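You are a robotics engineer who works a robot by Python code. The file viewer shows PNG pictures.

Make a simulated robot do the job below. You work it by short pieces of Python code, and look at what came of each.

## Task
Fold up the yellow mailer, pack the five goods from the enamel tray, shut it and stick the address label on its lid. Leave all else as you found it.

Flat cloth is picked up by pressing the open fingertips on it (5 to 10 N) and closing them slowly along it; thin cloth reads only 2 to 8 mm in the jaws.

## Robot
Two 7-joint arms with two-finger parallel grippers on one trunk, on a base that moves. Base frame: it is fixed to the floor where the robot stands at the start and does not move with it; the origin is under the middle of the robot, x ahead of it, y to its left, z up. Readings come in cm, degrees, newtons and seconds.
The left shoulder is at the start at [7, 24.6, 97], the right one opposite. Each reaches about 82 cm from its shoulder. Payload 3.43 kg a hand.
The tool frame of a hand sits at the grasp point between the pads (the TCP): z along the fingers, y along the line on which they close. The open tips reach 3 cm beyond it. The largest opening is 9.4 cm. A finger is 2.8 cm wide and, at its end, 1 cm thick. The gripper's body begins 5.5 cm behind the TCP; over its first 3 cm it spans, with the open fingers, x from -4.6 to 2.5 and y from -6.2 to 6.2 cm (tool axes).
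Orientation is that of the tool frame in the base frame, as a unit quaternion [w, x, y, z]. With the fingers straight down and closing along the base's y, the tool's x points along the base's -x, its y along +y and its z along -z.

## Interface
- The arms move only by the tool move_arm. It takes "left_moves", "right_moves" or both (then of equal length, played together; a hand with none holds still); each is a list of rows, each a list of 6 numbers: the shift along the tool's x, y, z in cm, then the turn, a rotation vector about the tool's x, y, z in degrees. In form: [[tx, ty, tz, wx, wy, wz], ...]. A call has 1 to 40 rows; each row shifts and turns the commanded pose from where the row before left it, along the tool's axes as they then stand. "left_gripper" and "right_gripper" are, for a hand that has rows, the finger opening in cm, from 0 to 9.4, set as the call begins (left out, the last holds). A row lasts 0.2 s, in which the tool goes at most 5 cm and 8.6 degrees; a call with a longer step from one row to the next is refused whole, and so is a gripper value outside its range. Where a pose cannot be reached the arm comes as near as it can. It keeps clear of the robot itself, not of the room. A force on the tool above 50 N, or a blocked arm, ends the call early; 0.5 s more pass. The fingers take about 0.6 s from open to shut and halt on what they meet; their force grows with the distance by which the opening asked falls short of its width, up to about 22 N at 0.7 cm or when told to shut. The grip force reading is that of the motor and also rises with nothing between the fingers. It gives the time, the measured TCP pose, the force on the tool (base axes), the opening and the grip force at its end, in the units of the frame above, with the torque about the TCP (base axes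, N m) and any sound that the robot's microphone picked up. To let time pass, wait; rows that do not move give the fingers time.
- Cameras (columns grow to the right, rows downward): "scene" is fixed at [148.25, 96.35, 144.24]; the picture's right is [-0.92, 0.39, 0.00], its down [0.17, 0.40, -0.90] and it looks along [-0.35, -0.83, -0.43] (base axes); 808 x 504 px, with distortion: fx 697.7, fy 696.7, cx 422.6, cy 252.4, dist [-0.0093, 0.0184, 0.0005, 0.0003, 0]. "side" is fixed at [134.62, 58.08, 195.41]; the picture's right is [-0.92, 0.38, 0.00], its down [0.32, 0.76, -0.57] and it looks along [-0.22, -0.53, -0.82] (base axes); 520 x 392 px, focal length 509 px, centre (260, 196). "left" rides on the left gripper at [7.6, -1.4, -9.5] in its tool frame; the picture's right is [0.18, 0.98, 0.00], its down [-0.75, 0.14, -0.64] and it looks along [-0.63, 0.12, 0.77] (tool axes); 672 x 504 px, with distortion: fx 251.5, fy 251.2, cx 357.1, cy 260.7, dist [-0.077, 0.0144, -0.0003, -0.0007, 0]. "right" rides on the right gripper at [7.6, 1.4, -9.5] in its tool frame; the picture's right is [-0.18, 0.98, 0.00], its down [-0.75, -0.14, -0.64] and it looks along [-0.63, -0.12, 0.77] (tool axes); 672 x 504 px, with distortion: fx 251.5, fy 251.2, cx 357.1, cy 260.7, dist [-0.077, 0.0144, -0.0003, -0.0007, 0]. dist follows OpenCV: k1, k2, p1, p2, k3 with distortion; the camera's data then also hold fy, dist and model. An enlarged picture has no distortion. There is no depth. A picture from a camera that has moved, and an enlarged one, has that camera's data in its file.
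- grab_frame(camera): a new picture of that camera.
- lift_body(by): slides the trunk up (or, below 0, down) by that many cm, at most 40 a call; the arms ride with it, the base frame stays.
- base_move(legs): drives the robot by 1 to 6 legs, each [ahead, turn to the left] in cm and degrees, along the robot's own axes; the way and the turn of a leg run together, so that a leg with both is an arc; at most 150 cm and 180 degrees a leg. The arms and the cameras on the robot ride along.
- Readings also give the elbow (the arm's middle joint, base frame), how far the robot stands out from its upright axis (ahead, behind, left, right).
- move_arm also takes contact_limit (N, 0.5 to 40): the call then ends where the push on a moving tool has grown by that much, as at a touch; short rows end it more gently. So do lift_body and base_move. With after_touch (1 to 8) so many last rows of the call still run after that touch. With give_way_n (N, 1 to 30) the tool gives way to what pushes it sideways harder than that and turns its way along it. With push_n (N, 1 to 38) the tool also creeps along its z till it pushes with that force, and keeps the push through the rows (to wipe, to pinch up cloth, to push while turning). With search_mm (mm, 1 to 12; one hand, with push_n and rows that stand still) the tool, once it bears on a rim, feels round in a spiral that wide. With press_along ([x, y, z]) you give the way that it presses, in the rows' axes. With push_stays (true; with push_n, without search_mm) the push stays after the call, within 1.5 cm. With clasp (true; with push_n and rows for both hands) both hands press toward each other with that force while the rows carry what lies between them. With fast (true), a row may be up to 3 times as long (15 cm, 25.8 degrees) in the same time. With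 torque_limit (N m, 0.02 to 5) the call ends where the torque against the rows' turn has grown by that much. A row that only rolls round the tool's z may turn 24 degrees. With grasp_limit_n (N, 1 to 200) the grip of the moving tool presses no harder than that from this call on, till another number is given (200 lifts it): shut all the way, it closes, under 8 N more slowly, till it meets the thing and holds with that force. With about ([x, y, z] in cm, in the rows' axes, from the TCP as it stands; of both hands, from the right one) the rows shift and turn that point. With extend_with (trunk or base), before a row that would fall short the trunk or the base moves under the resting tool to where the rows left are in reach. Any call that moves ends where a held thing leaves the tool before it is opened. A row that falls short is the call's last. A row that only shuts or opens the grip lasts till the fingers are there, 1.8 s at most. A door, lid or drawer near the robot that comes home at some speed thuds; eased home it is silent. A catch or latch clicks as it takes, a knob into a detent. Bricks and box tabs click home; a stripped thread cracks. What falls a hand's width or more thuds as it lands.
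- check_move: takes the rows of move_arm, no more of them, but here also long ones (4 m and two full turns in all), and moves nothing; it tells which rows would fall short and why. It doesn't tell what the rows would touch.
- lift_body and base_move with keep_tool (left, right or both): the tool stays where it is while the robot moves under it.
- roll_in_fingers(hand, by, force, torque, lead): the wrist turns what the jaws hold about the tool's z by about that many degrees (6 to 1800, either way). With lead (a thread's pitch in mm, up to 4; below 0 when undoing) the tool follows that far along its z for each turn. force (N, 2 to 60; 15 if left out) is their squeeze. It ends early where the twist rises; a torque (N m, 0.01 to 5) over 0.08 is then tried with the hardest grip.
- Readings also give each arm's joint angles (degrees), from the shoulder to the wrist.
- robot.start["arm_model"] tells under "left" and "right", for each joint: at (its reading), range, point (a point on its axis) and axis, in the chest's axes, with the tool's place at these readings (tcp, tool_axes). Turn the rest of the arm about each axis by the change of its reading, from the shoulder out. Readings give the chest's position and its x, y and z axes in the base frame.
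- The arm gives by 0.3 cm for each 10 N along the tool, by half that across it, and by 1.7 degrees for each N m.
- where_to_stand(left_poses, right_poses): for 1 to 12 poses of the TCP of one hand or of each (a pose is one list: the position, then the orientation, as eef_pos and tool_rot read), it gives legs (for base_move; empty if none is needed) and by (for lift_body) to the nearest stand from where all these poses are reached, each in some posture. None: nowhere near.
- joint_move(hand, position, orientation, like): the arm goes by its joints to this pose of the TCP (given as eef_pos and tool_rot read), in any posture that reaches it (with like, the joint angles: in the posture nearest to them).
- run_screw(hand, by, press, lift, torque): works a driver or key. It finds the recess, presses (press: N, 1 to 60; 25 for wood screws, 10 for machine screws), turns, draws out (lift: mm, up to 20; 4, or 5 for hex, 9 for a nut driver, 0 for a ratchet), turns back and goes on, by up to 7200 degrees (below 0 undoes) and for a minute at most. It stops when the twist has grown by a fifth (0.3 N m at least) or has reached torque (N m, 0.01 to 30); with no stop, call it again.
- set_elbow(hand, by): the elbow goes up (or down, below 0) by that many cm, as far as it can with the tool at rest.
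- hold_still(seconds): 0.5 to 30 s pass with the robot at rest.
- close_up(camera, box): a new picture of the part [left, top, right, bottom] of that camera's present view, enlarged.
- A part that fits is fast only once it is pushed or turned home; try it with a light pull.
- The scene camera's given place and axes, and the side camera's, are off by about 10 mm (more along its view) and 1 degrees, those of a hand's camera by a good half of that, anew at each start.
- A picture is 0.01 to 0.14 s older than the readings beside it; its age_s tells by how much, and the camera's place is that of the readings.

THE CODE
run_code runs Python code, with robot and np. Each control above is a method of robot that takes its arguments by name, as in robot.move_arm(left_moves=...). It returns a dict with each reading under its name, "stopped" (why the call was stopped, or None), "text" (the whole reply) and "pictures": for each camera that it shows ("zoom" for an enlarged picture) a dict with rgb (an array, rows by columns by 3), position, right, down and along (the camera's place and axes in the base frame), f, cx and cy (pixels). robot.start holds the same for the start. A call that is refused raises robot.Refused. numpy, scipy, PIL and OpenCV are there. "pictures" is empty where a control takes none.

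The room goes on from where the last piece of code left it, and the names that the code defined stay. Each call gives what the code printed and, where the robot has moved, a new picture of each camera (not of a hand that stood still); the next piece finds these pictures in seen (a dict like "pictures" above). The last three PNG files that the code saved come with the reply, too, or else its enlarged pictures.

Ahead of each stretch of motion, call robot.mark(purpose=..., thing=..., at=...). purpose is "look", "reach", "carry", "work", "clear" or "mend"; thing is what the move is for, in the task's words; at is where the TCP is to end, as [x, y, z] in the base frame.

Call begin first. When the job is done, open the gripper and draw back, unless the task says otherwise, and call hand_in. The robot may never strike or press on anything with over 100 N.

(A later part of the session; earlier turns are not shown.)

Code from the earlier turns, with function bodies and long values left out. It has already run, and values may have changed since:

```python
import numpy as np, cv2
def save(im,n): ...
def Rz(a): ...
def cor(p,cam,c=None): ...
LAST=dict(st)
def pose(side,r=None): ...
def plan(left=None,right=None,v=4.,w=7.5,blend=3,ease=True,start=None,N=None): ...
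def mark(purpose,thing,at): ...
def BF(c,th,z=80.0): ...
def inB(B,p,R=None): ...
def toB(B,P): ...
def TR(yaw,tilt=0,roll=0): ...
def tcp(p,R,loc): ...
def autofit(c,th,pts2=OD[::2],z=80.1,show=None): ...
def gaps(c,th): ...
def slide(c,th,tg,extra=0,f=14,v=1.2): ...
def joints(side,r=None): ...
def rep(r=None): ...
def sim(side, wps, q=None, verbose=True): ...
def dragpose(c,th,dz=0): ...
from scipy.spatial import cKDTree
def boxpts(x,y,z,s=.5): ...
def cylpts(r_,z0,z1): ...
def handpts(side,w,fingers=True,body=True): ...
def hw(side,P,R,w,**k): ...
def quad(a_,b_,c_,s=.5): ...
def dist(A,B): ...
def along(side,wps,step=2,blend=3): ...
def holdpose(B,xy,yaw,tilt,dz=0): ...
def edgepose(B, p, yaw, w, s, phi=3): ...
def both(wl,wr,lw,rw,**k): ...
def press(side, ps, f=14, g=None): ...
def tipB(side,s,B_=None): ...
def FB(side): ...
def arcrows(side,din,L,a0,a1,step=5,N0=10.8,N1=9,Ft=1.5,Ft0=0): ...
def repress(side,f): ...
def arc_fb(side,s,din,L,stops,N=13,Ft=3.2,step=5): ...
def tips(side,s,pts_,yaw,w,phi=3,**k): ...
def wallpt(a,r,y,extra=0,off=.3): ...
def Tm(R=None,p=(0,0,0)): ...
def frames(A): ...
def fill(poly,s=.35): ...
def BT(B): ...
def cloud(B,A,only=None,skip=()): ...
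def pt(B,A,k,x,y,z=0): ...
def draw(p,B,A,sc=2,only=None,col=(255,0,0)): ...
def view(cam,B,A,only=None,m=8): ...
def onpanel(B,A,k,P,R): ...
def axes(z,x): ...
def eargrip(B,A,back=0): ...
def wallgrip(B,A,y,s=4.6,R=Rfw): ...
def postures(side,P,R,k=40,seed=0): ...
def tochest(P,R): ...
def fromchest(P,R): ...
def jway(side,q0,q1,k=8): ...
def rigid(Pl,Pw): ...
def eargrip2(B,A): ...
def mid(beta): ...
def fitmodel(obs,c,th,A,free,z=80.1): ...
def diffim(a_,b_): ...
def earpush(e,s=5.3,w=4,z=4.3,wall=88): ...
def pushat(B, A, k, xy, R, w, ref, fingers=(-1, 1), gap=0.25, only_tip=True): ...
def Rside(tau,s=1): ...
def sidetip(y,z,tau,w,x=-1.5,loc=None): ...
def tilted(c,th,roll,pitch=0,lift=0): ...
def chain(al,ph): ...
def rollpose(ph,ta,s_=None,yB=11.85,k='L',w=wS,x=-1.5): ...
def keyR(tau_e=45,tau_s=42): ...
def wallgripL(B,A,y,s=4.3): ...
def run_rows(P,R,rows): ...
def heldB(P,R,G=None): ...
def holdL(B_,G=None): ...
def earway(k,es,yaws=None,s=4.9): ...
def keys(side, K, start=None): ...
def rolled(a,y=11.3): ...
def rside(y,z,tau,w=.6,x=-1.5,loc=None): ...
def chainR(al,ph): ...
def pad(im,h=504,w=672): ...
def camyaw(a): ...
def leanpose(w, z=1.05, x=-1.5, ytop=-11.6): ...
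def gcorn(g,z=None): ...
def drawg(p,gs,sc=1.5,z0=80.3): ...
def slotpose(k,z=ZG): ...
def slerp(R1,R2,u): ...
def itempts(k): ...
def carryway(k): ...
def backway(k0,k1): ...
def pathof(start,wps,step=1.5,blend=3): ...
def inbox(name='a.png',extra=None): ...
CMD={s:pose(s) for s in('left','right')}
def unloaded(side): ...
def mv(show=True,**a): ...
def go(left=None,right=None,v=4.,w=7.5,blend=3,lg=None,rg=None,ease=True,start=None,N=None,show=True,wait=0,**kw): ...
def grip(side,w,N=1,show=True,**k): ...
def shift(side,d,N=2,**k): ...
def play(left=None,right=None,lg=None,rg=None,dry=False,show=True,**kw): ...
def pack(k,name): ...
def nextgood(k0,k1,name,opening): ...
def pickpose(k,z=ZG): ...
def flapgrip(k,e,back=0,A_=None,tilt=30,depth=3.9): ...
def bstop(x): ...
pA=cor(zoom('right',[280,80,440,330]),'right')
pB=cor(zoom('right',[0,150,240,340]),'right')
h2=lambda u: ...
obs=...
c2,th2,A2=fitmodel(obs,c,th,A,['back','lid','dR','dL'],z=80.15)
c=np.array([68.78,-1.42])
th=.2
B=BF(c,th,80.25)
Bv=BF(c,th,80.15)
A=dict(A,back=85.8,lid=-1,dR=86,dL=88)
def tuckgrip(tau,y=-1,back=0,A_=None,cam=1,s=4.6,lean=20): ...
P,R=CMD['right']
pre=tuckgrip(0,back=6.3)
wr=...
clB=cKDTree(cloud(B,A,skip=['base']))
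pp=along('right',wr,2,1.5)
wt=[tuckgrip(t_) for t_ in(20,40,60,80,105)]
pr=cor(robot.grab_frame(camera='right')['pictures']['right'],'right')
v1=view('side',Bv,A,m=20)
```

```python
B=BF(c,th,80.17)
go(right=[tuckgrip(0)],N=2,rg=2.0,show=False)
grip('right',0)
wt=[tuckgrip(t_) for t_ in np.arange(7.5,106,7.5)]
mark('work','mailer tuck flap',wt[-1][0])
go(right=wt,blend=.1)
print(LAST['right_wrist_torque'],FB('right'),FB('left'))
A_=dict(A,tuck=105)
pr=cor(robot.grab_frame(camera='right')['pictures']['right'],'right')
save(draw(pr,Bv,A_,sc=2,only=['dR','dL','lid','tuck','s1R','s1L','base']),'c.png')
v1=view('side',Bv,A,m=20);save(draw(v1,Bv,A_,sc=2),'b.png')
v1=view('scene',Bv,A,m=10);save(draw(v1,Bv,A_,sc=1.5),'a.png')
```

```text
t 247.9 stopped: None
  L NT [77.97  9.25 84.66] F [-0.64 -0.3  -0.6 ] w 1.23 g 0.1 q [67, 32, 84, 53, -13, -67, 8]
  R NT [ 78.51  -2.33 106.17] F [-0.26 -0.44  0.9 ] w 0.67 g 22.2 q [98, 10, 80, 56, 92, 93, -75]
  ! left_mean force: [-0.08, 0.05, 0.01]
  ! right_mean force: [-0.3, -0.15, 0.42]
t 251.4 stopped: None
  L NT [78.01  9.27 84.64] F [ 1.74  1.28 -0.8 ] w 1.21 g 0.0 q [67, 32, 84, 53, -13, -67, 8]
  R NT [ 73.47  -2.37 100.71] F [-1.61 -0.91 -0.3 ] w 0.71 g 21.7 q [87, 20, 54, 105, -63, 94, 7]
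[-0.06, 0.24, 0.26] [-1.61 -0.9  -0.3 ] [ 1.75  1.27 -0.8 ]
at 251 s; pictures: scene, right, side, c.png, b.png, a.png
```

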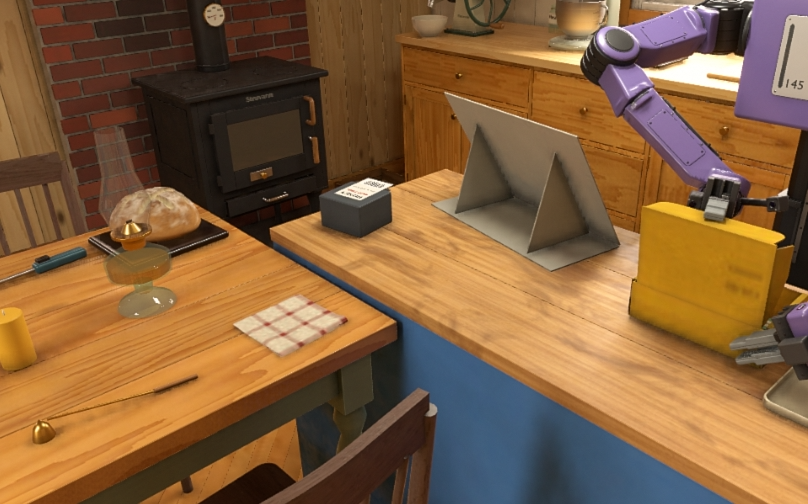

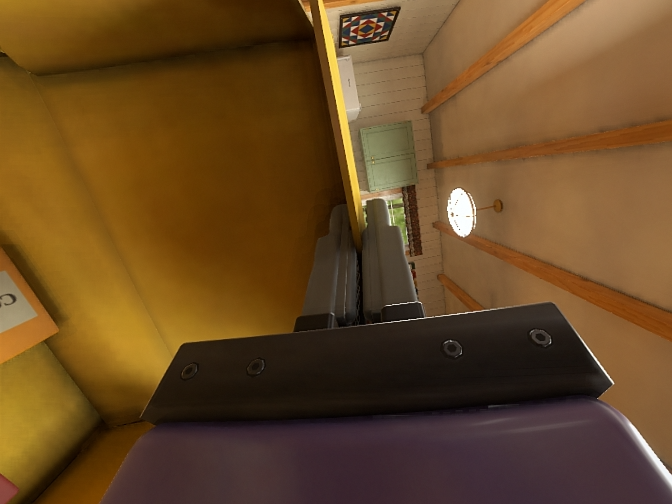

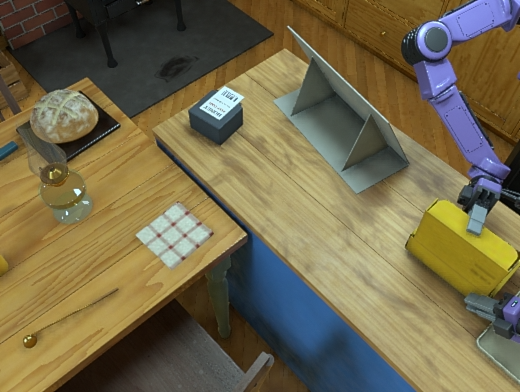

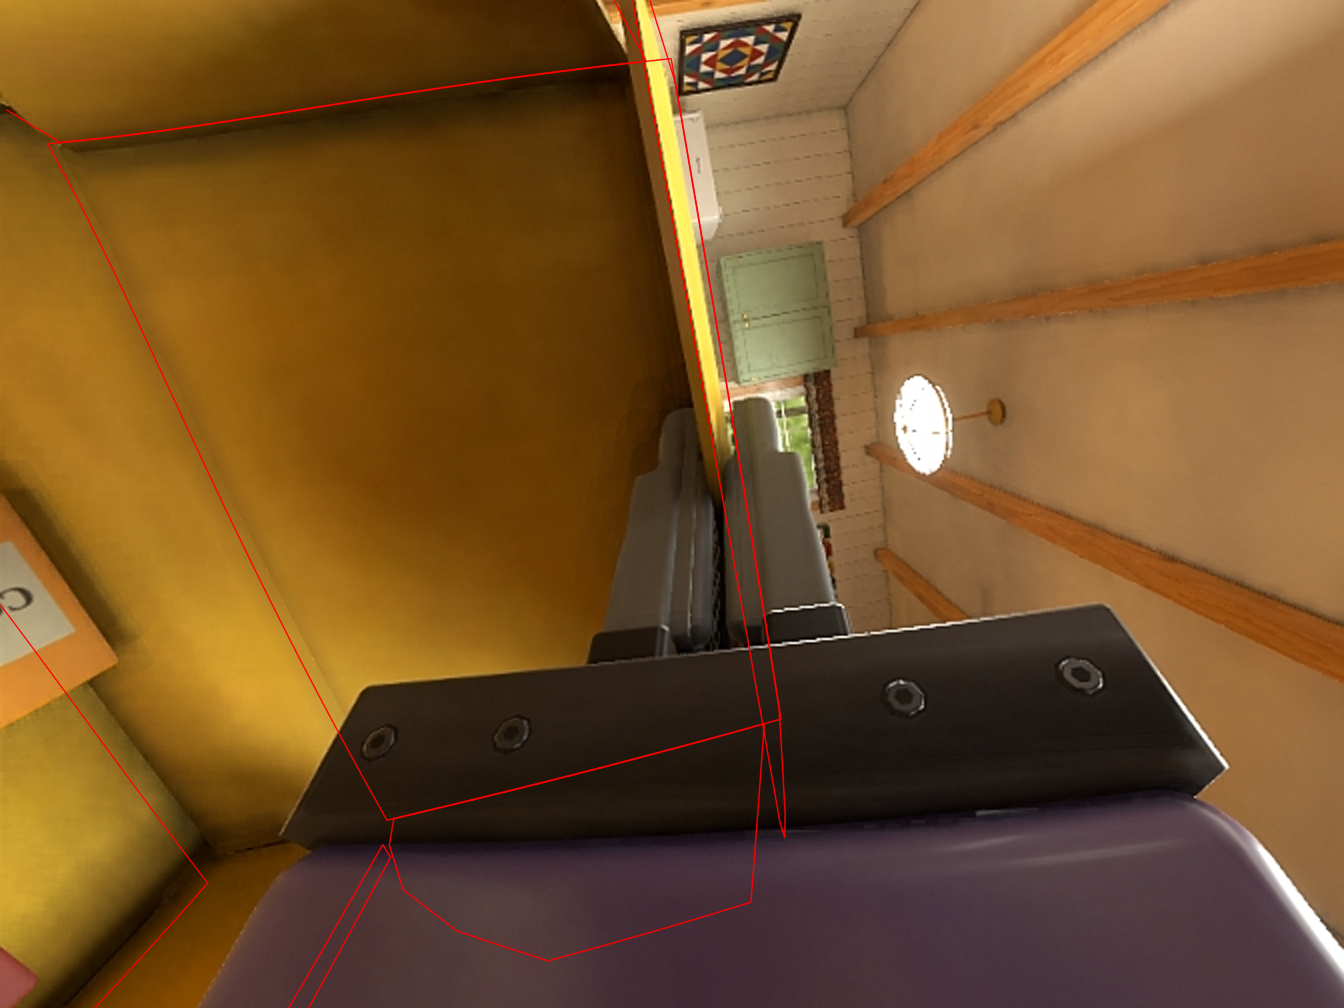

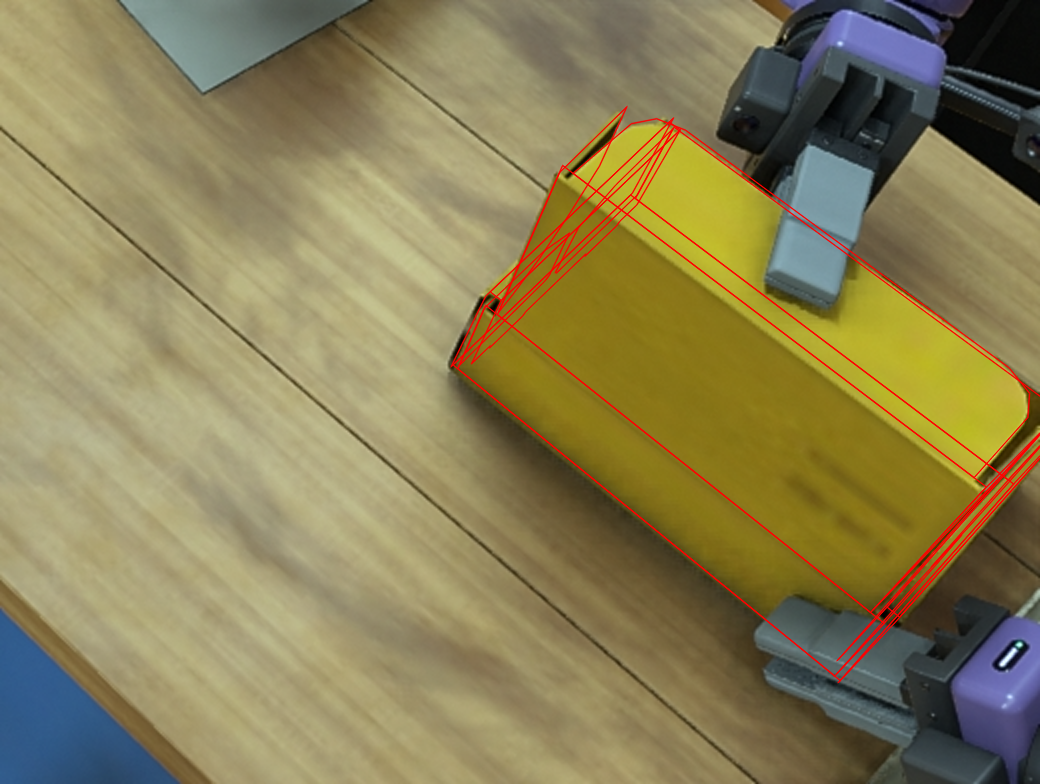

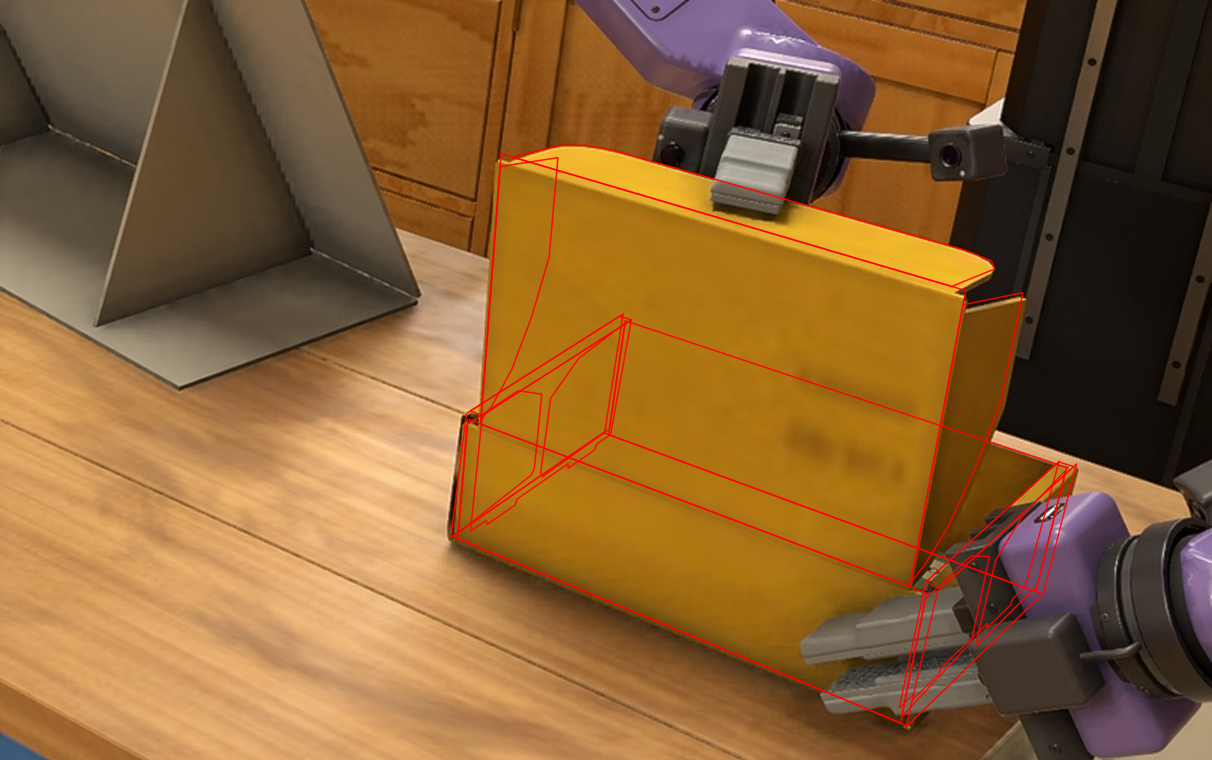

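```python
wt=[tuckgrip(t_) for t_ in(97,88,78,68)]+[tuckgrip(68,back=1.5)]
mark('clear','mailer tuck flap',wt[-1][0])
go(right=wt,rg=3.0,blend=.3)
A=dict(A,tuck=68)
pr=cor(robot.grab_frame(camera='right')['pictures']['right'],'right')
save(draw(pr,Bv,A,sc=2,only=['dR','dL','lid','tuck','s1R','s1L','base']),'c.png')
v1=view('side',Bv,A,m=20);save(draw(v1,Bv,A,sc=2),'b.png')
v1=view('scene',Bv,A,m=10);save(draw(v1,Bv,A,sc=1.5),'a.png')
```

```text
t 253.5 stopped: None
  L NT [77.98  9.25 84.63] F [ 0.47  1.   -0.3 ] w 1.23 g 0.0 q [67, 32, 85, 53, -14, -67, 8]
  R NT [ 72.68  -2.78 104.48] F [-0.47  0.17 -0.2 ] w 2.97 g 0.0 q [100, 31, 66, 118, -2, 69, 1]
at 253 s; pictures: scene, right, side, c.png, b.png, a.png
```

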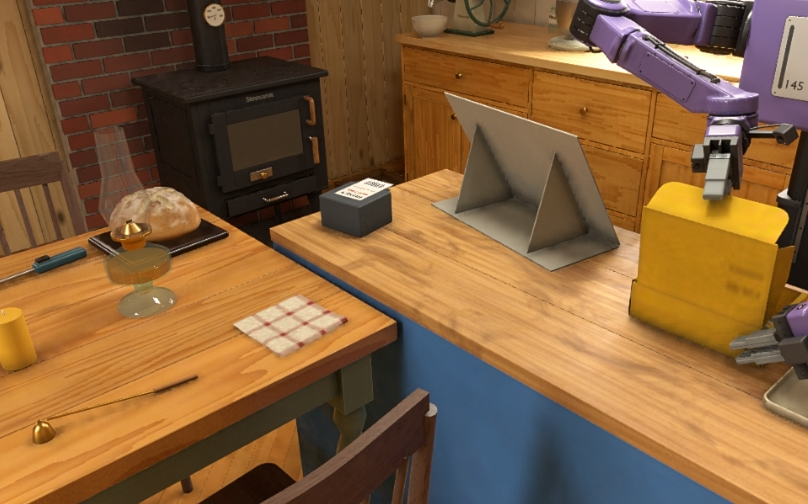

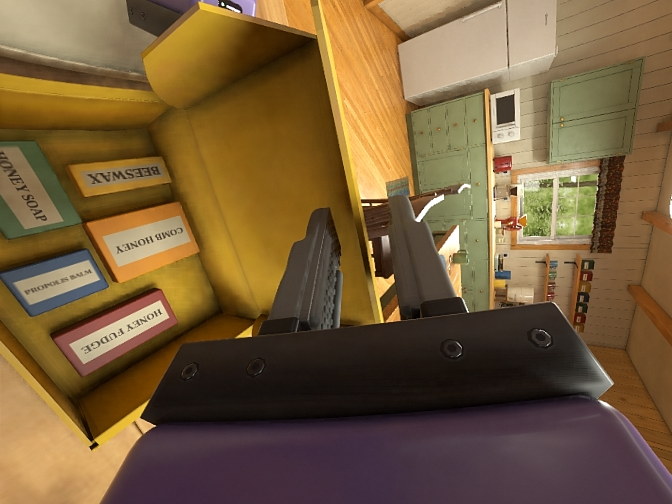

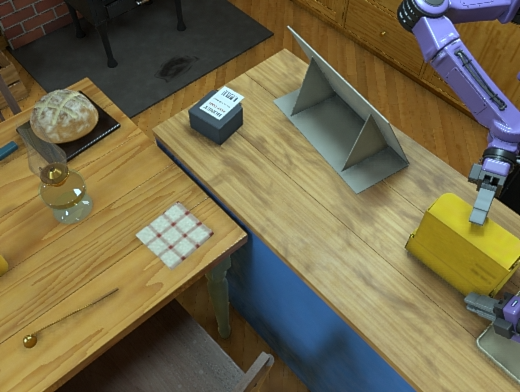

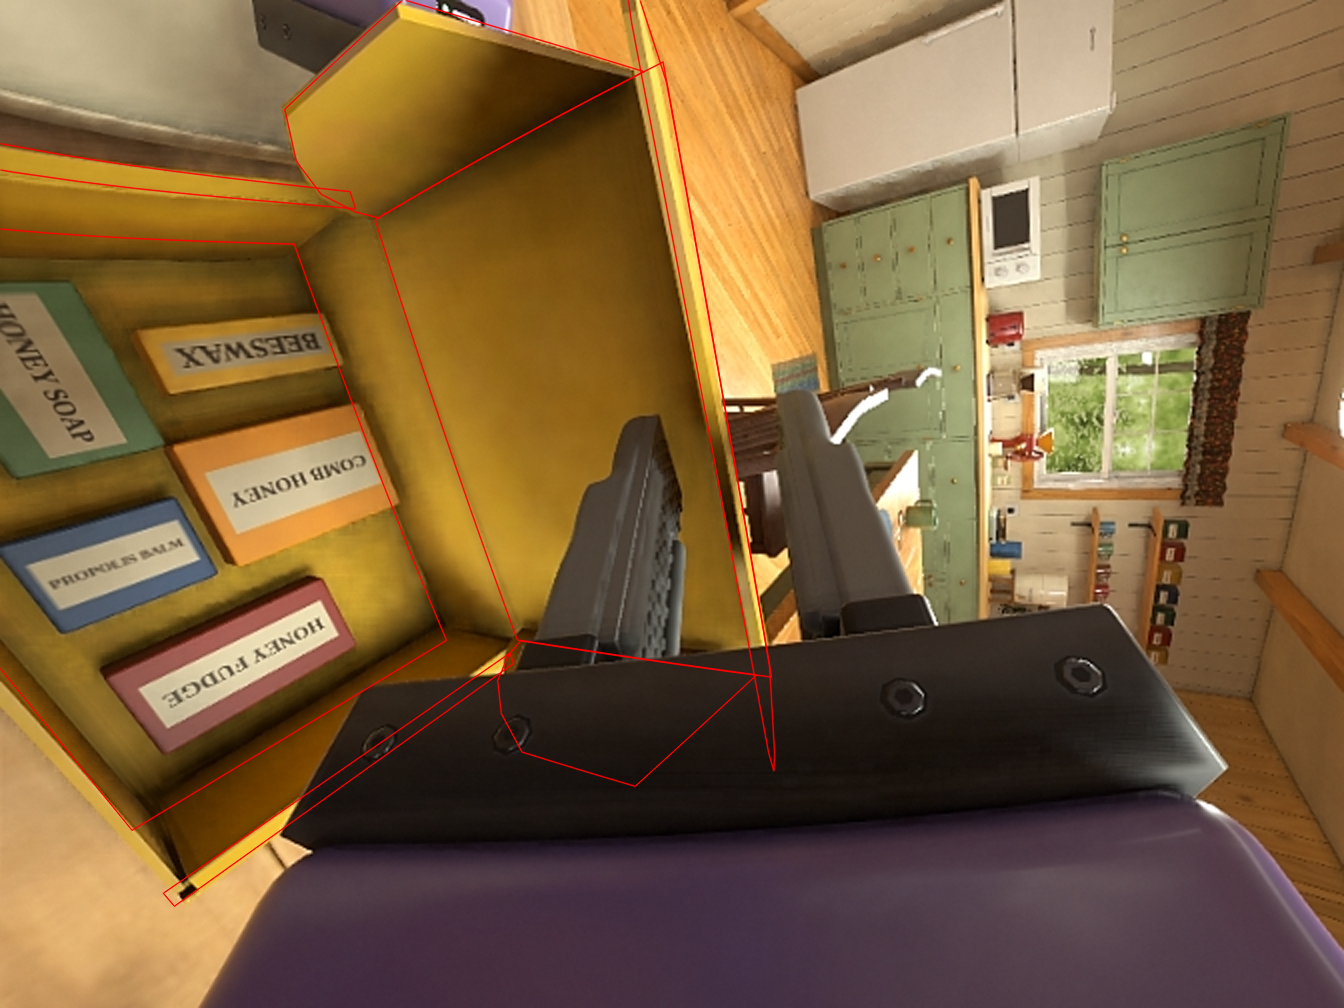

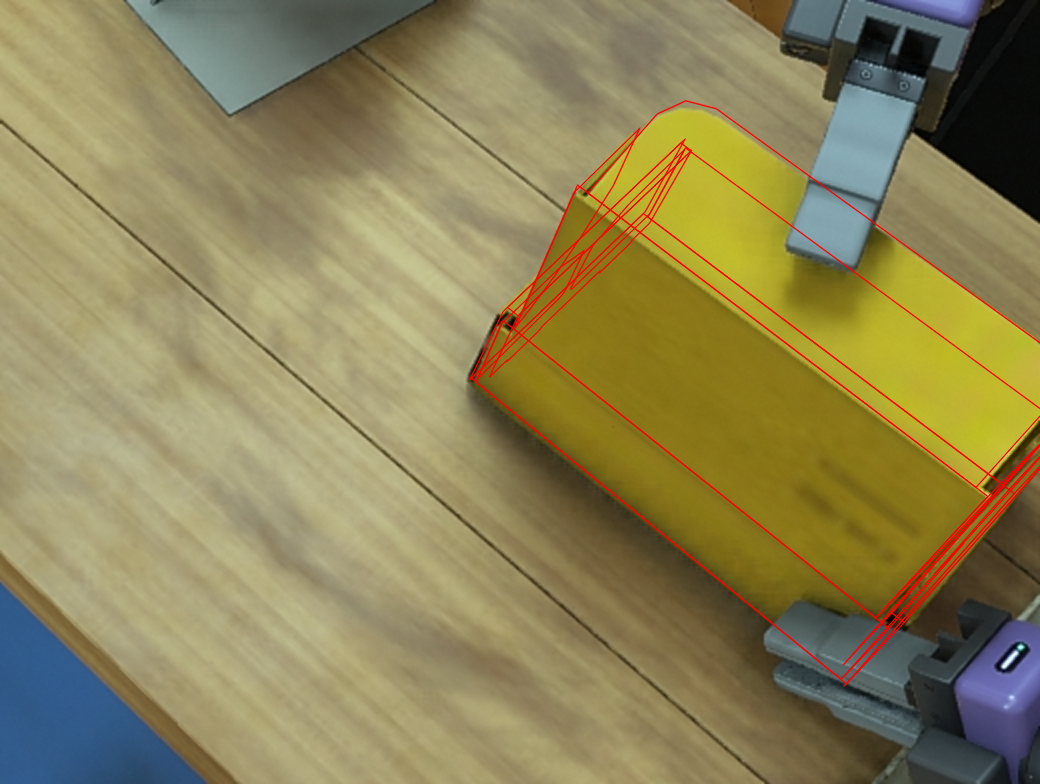

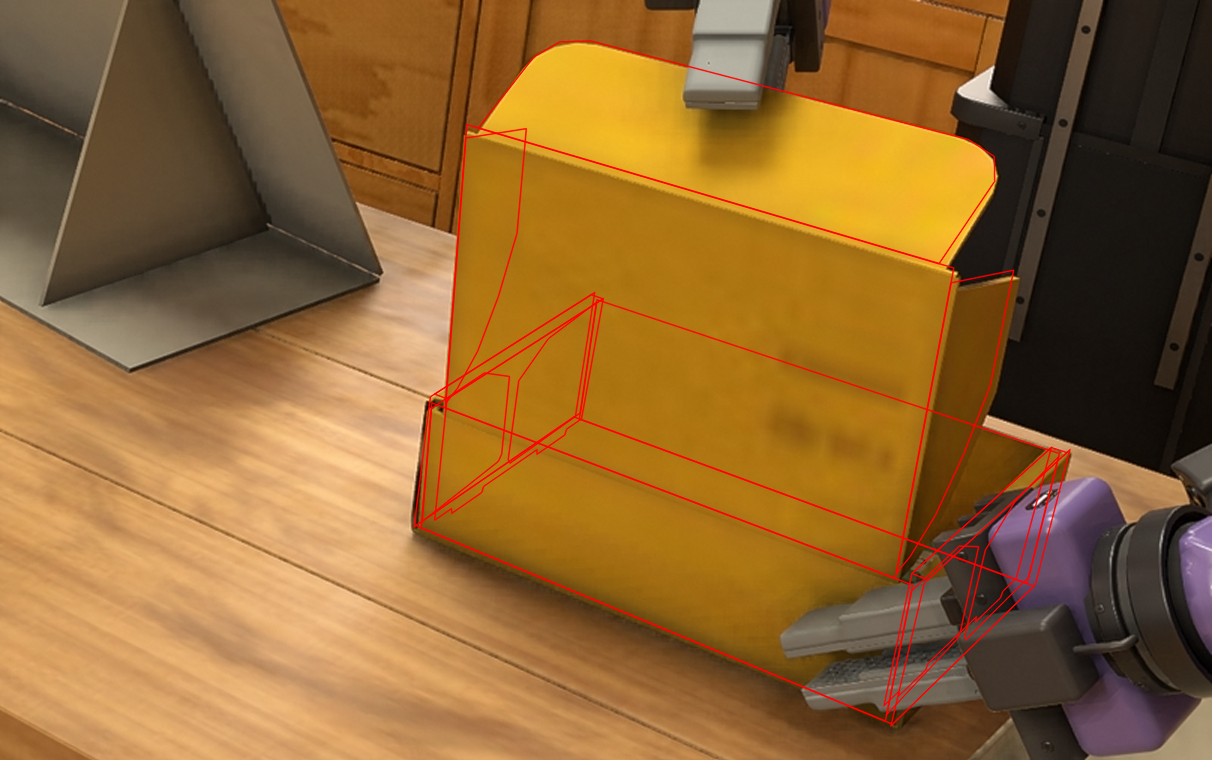

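```python
WC=5.5;YC=5.3
def lidA(be,tau,back=88.): return dict(A,back=back,lid=180-be-back,tuck=tau)
def Rcl(tilt): t_=np.radians(tilt);return B[1]@axes([np.sin(t_),0,-np.cos(t_)],[0,1,0])
def closepose(be,tau,tilt=15,s=3.5,back=88.,gap=.11): return pushat(B,lidA(be,tau,back),'tuck',(s,YC),Rcl(tilt),WC,(0,-WC/2,3),fingers=(-1,),gap=gap)
def lidgap(P,R,A_,w=WC):
    M=BT(B)@frames(A_)['lid'];q=np.array([[0,w/2,3],[0,w/2+.9,3]])@R.T+P;l=(q-M[:3,3])@M[:3,:3];return (-l[:,2]).min()-.11,14.55-l[0,0]
SEQ=[(95.2,68,86),(93,73,86),(85,79,86.5),(75,82,87),(62,83,87.5),(52,85,88),(44,89,88),(37,97,88),(32,105,88),(27,109,88),(23,109,88),(19,107,88)]
HL=cKDTree(hw('left',*pose('left'),1.2));wcl=[]
for be,tau,bk in SEQ:
    tl=15 if be>26 else (17 if be>20 else 20);p,r_=closepose(be,tau,tl,back=bk);wcl.append((p,r_));A_=lidA(be,tau,bk)
    print(be,tau,'TCP',toB(B,p).round(1),'Bin',toB(B,p+r_@[0,-WC/2,3]).round(2)[[0,2]],'tip',toB(B,pt(B,A_,'tuck',6.3,0)).round(2)[[0,2]],'Agap',np.round(lidgap(p,r_,A_),2),'L %.1f'%dist(hw('right',p,r_,WC),HL))
P,R=CMD['right'];p0,r0=wcl[0]
wr=[(P-R[:,2]*4.2,R),(inB(B,[-1,0,28.5]),slerp(R,r0,.3)),(p0+B[1]@[-4,-1.5,4],slerp(R,r0,.8)),(p0+[0,0,2],r0)]
clB=cKDTree(cloud(B,A,skip=['base']));pp=along('right',wr,1.5,2)
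print([round(dist(hw('right',p,r_,WC),clB),1) for p,r_ in pp])
_=sim('right',wr+wcl[::2])
```

```text
95.2 68 TCP [ 8.3  5.3 27.3] Bin [ 6.42 23.71] tip [ 3.6  24.35] Agap [ 2.07 -3.87] L 13.2
93 73 TCP [ 7.5  5.3 26.9] Bin [ 5.58 23.3 ] tip [ 2.73 23.67] Agap [ 1.96 -3.32] L 13.0
85 79 TCP [ 5.   5.3 25.9] Bin [ 3.12 22.28] tip [ 0.29 22.14] Agap [ 1.95 -2.05] L 12.8
75 82 TCP [ 2.4  5.3 24.5] Bin [ 0.5  20.85] tip [-2.25 20.28] Agap [ 1.96 -0.72] L 12.2
62 83 TCP [-0.6  5.3 22.3] Bin [-2.43 18.69] tip [-5.01 17.58] Agap [1.79 0.7 ] L 11.1
52 85 TCP [-2.4  5.3 20.3] Bin [-4.31 16.65] tip [-6.6  15.03] Agap [1.48 1.73] L 10.3
44 89 TCP [-3.5  5.3 18.3] Bin [-5.37 14.71] tip [-7.28 12.65] Agap [1.11 2.66] L 9.8
37 97 TCP [-3.9  5.3 16.4] Bin [-5.82 12.78] tip [-7.13 10.3 ] Agap [0.74 3.7 ] L 9.3
32 105 TCP [-3.9  5.3 15. ] Bin [-5.82 11.39] tip [-6.54  8.68] Agap [0.5  4.55] L 8.9
27 109 TCP [-4.   5.3 13.8] Bin [-5.92 10.15] tip [-6.2   7.36] Agap [0.23 5.12] L 8.9
23 109 TCP [-4.4  5.3 12.9] Bin [-6.1  9.2] tip [-6.19  6.4 ] Agap [0.08 5.25] L 9.1
19 107 TCP [-4.8  5.3 12. ] Bin [-6.35  8.24] tip [-6.33  5.44] Agap [-0.03  5.19] L 9.4
[2.7, 2.7, 2.8, 3.0, 3.4, 3.8, 3.5, 3.0, 2.7, 2.5, 2.6, 2.6, 2.0, 1.7, 1.7]
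  sim r [104, 35, 66, 127, -2, 73, -1] err 0.0 elbow [ 50. -42. 126.] wrist [ 53. -11. 114.]
  sim r [110, 27, 73, 121, 27, 78, -12] err 0.0 elbow [ 51. -39. 129.] wrist [ 54.  -6. 121.]
  sim r [111, 10, 79, 86, 62, 89, -41] err 0.0 elbow [ 53. -30. 131.] wrist [ 65.   1. 129.]
  sim r [107, -3, 77, 61, 69, 95, -57] err 0.0 elbow [ 53. -24. 129.] wrist [ 72.   4. 128.]
  sim r [105, -2, 77, 61, 69, 93, -55] err 0.0 elbow [ 53. -24. 128.] wrist [ 72.   4. 126.]
  sim r [105, 1, 77, 72, 67, 92, -47] err 0.0 elbow [ 54. -26. 128.] wrist [ 69.   4. 124.]
  sim r [104, 5, 76, 87, 63, 90, -35] err 0.0 elbow [ 54. -28. 127.] wrist [ 63.   4. 121.]
  sim r [101, 6, 74, 93, 59, 87, -27] err 0.0 elbow [ 54. -28. 125.] wrist [ 60.   4. 117.]
  sim r [97, 5, 72, 93, 56, 85, -24] err 0.0 elbow [ 54. -28. 124.] wrist [ 60.   4. 114.]
  sim r [96, 4, 69, 94, 53, 83, -20] err 0.0 elbow [ 55. -27. 123.] wrist [ 59.   4. 111.]
at 253 s; pictures: none, as the robot has not moved
```

```python
mark('reach','mailer lid',wcl[0][0])
go(right=wr+wcl[:1],rg=WC,blend=1.5,show=False)
mark('work','mailer lid',wcl[4][0])
go(right=wcl[1:4]+[closepose(70,82,back=87.3)],v=2,blend=.5)
A_=lidA(70,82,87.3);print(FB('right'),FB('left'))
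def look3(A_):
    pr=cor(robot.grab_frame(camera='right')['pictures']['right'],'right');pl=cor(robot.grab_frame(camera='left')['pictures']['left'],'left')
    on=['dR','dL','lid','tuck','s1R','s1L','front']
    save(np.vstack([draw(pr,Bv,A_,sc=1.5,only=on),draw(pl,Bv,A_,sc=1.5,only=on)]),'c.png')
    v1=view('side',Bv,A_,m=8);save(draw(v1,Bv,A_,sc=2,only=on+['base']),'b.png')
    v1=view('scene',Bv,A_,m=8);save(draw(v1,Bv,A_,sc=1.5,only=on+['base']),'a.png')
look3(A_)
```

```text
t 257.9 stopped: None
  L NT [77.96  9.26 84.66] F [-0.54 -0.02 -0.3 ] w 1.23 g 0.0 q [67, 32, 85, 53, -14, -67, 8]
  R NT [ 69.98   3.75 103.93] F [ 0.52 -0.62  2.5 ] w 5.46 g 0.1 q [105, 4, 75, 83, 65, 90, -38]
[ 0.52 -0.62  2.5 ] [-0.54 -0.02 -0.3 ]
at 258 s; pictures: scene, right, side, c.png, b.png, a.png
```

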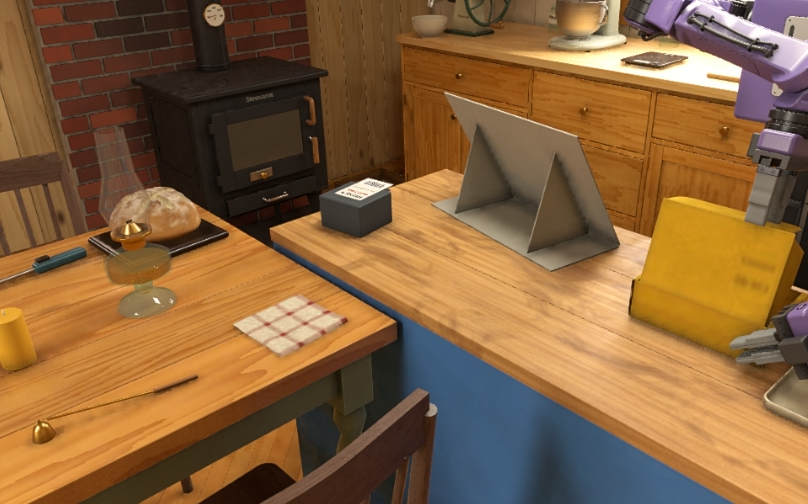

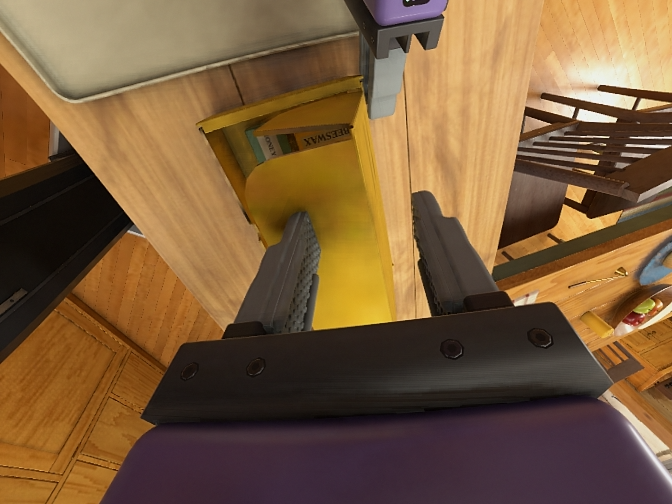

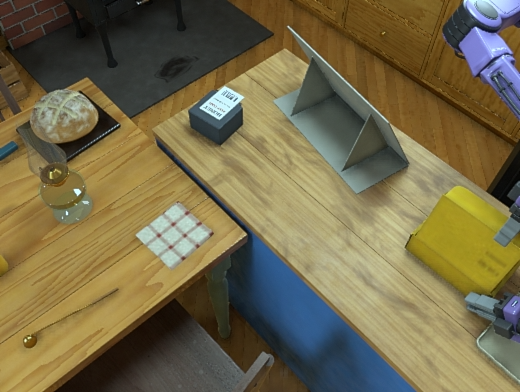

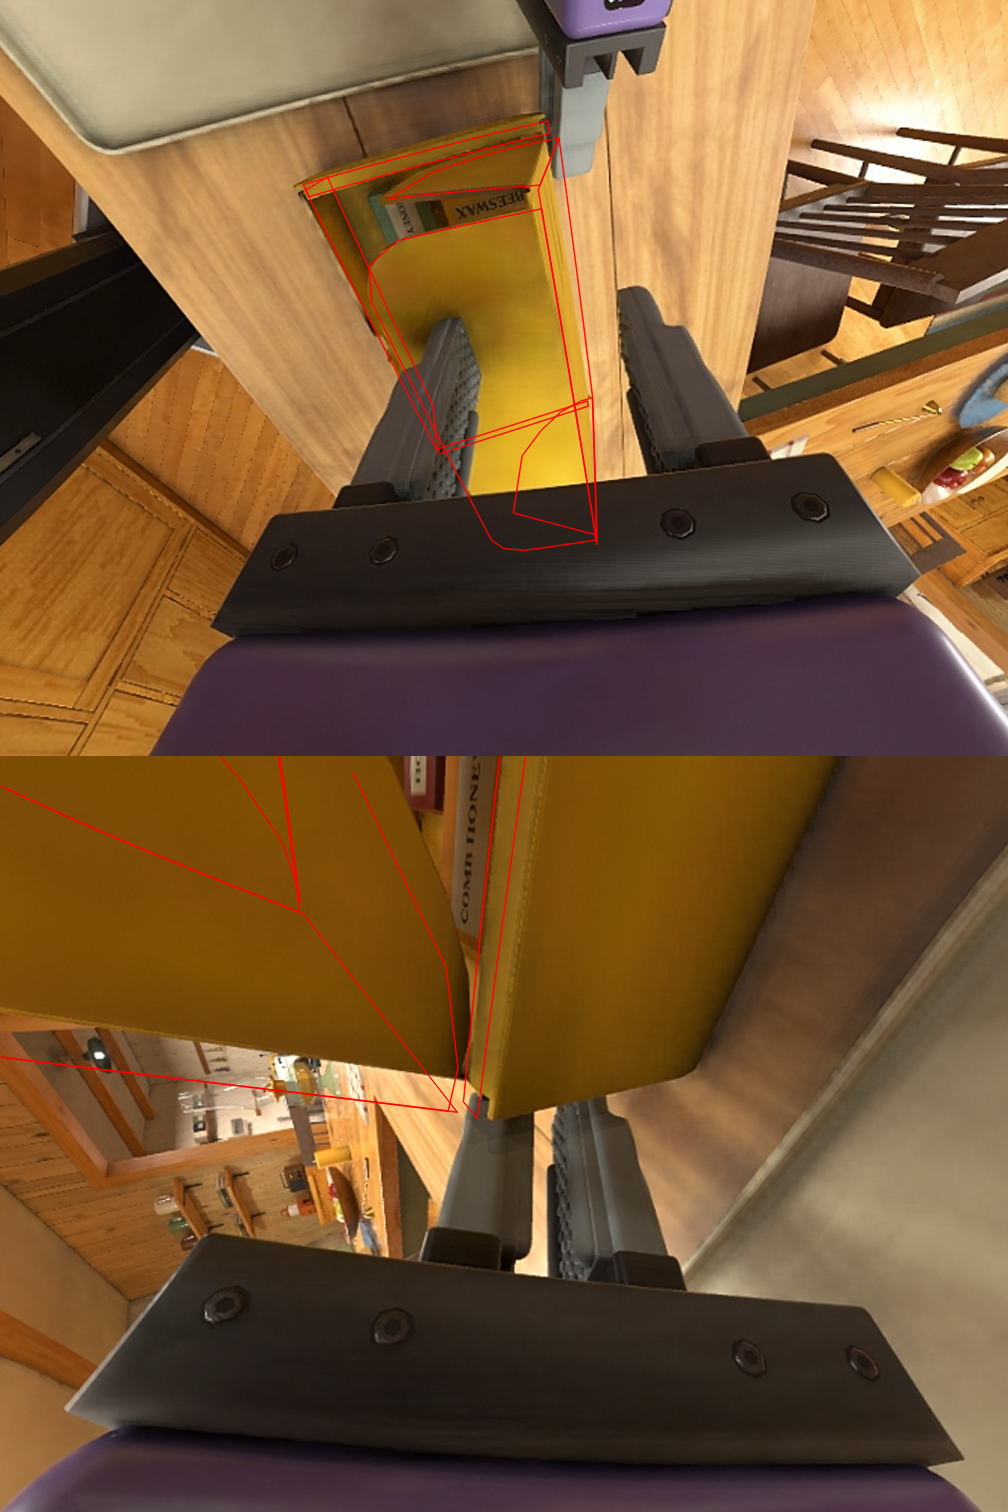

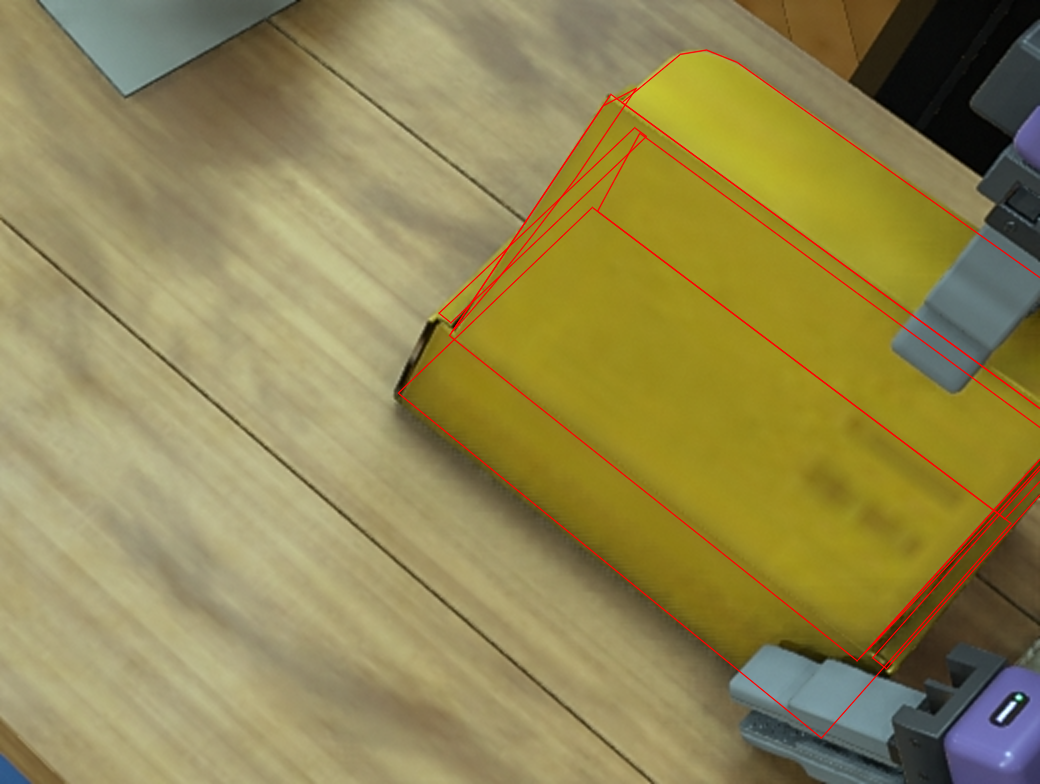

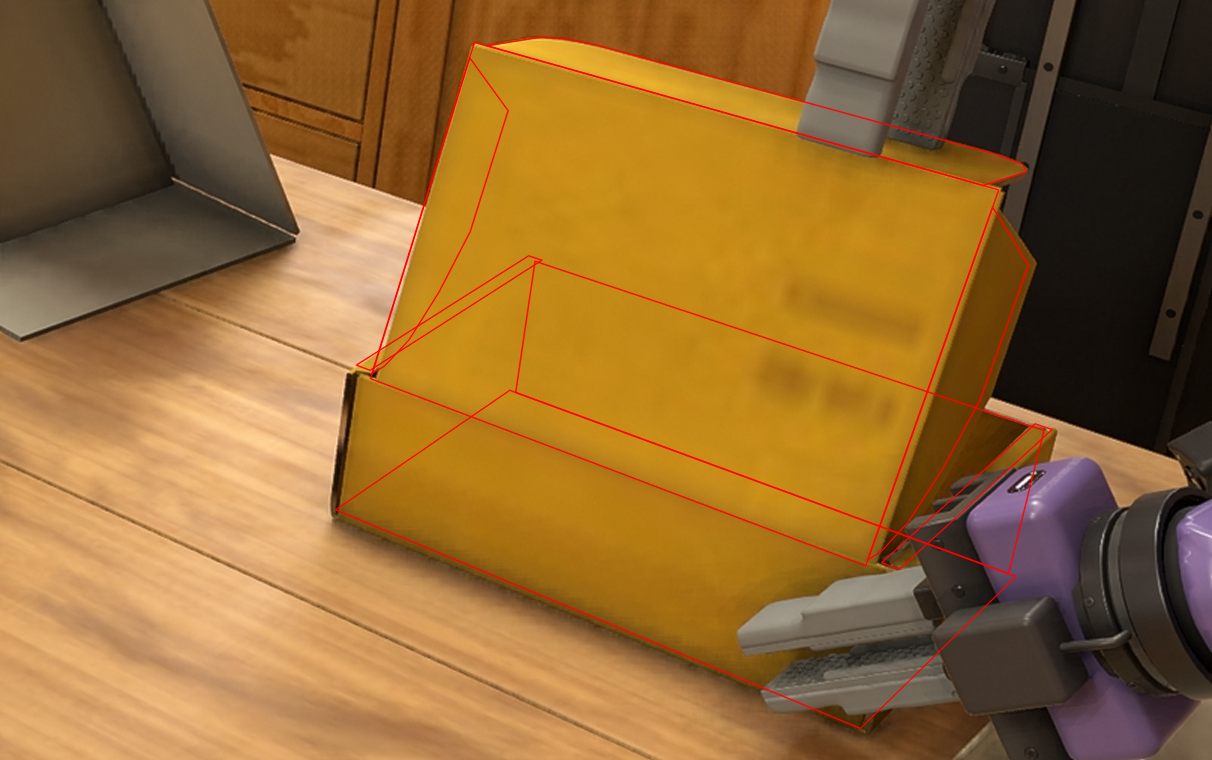

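```python
Rb2=B[1]@Rz(-5)@TR(0,0,-55);Pb2=tcp(inB(B,[8.82,8.2,2.7]),Rb2,[0,0,3])
print(toB(B,CMD['left'][0]),toB(B,Pb2))
BK=91.
w2=[closepose(be,tau,15,back=BK) for be,tau in[(63,84),(54,86),(45,89)]]
go(left=[(Pb2,Rb2)],right=w2,v=2,blend=.5)
A_=lidA(45,89,BK);print(FB('right'),FB('left'));look3(A_)
```

```text
[ 9.22 10.64  4.49] [ 9.03 10.65  4.42]
t 259.4 stopped: None
  L NT [77.77  8.89 84.62] F [-0.72 -0.8   0.1 ] w 1.23 g 0.0 q [67, 30, 85, 50, -13, -73, 8]
  R NT [64.83  3.82 98.74] F [-0.85 -1.18  3.3 ] w 5.5 g 0.3 q [101, 6, 74, 94, 60, 87, -27]
[-0.86 -1.18  3.3 ] [-0.72 -0.8   0.1 ]
at 259 s; pictures: scene, right, left, side, c.png, b.png, a.png
```

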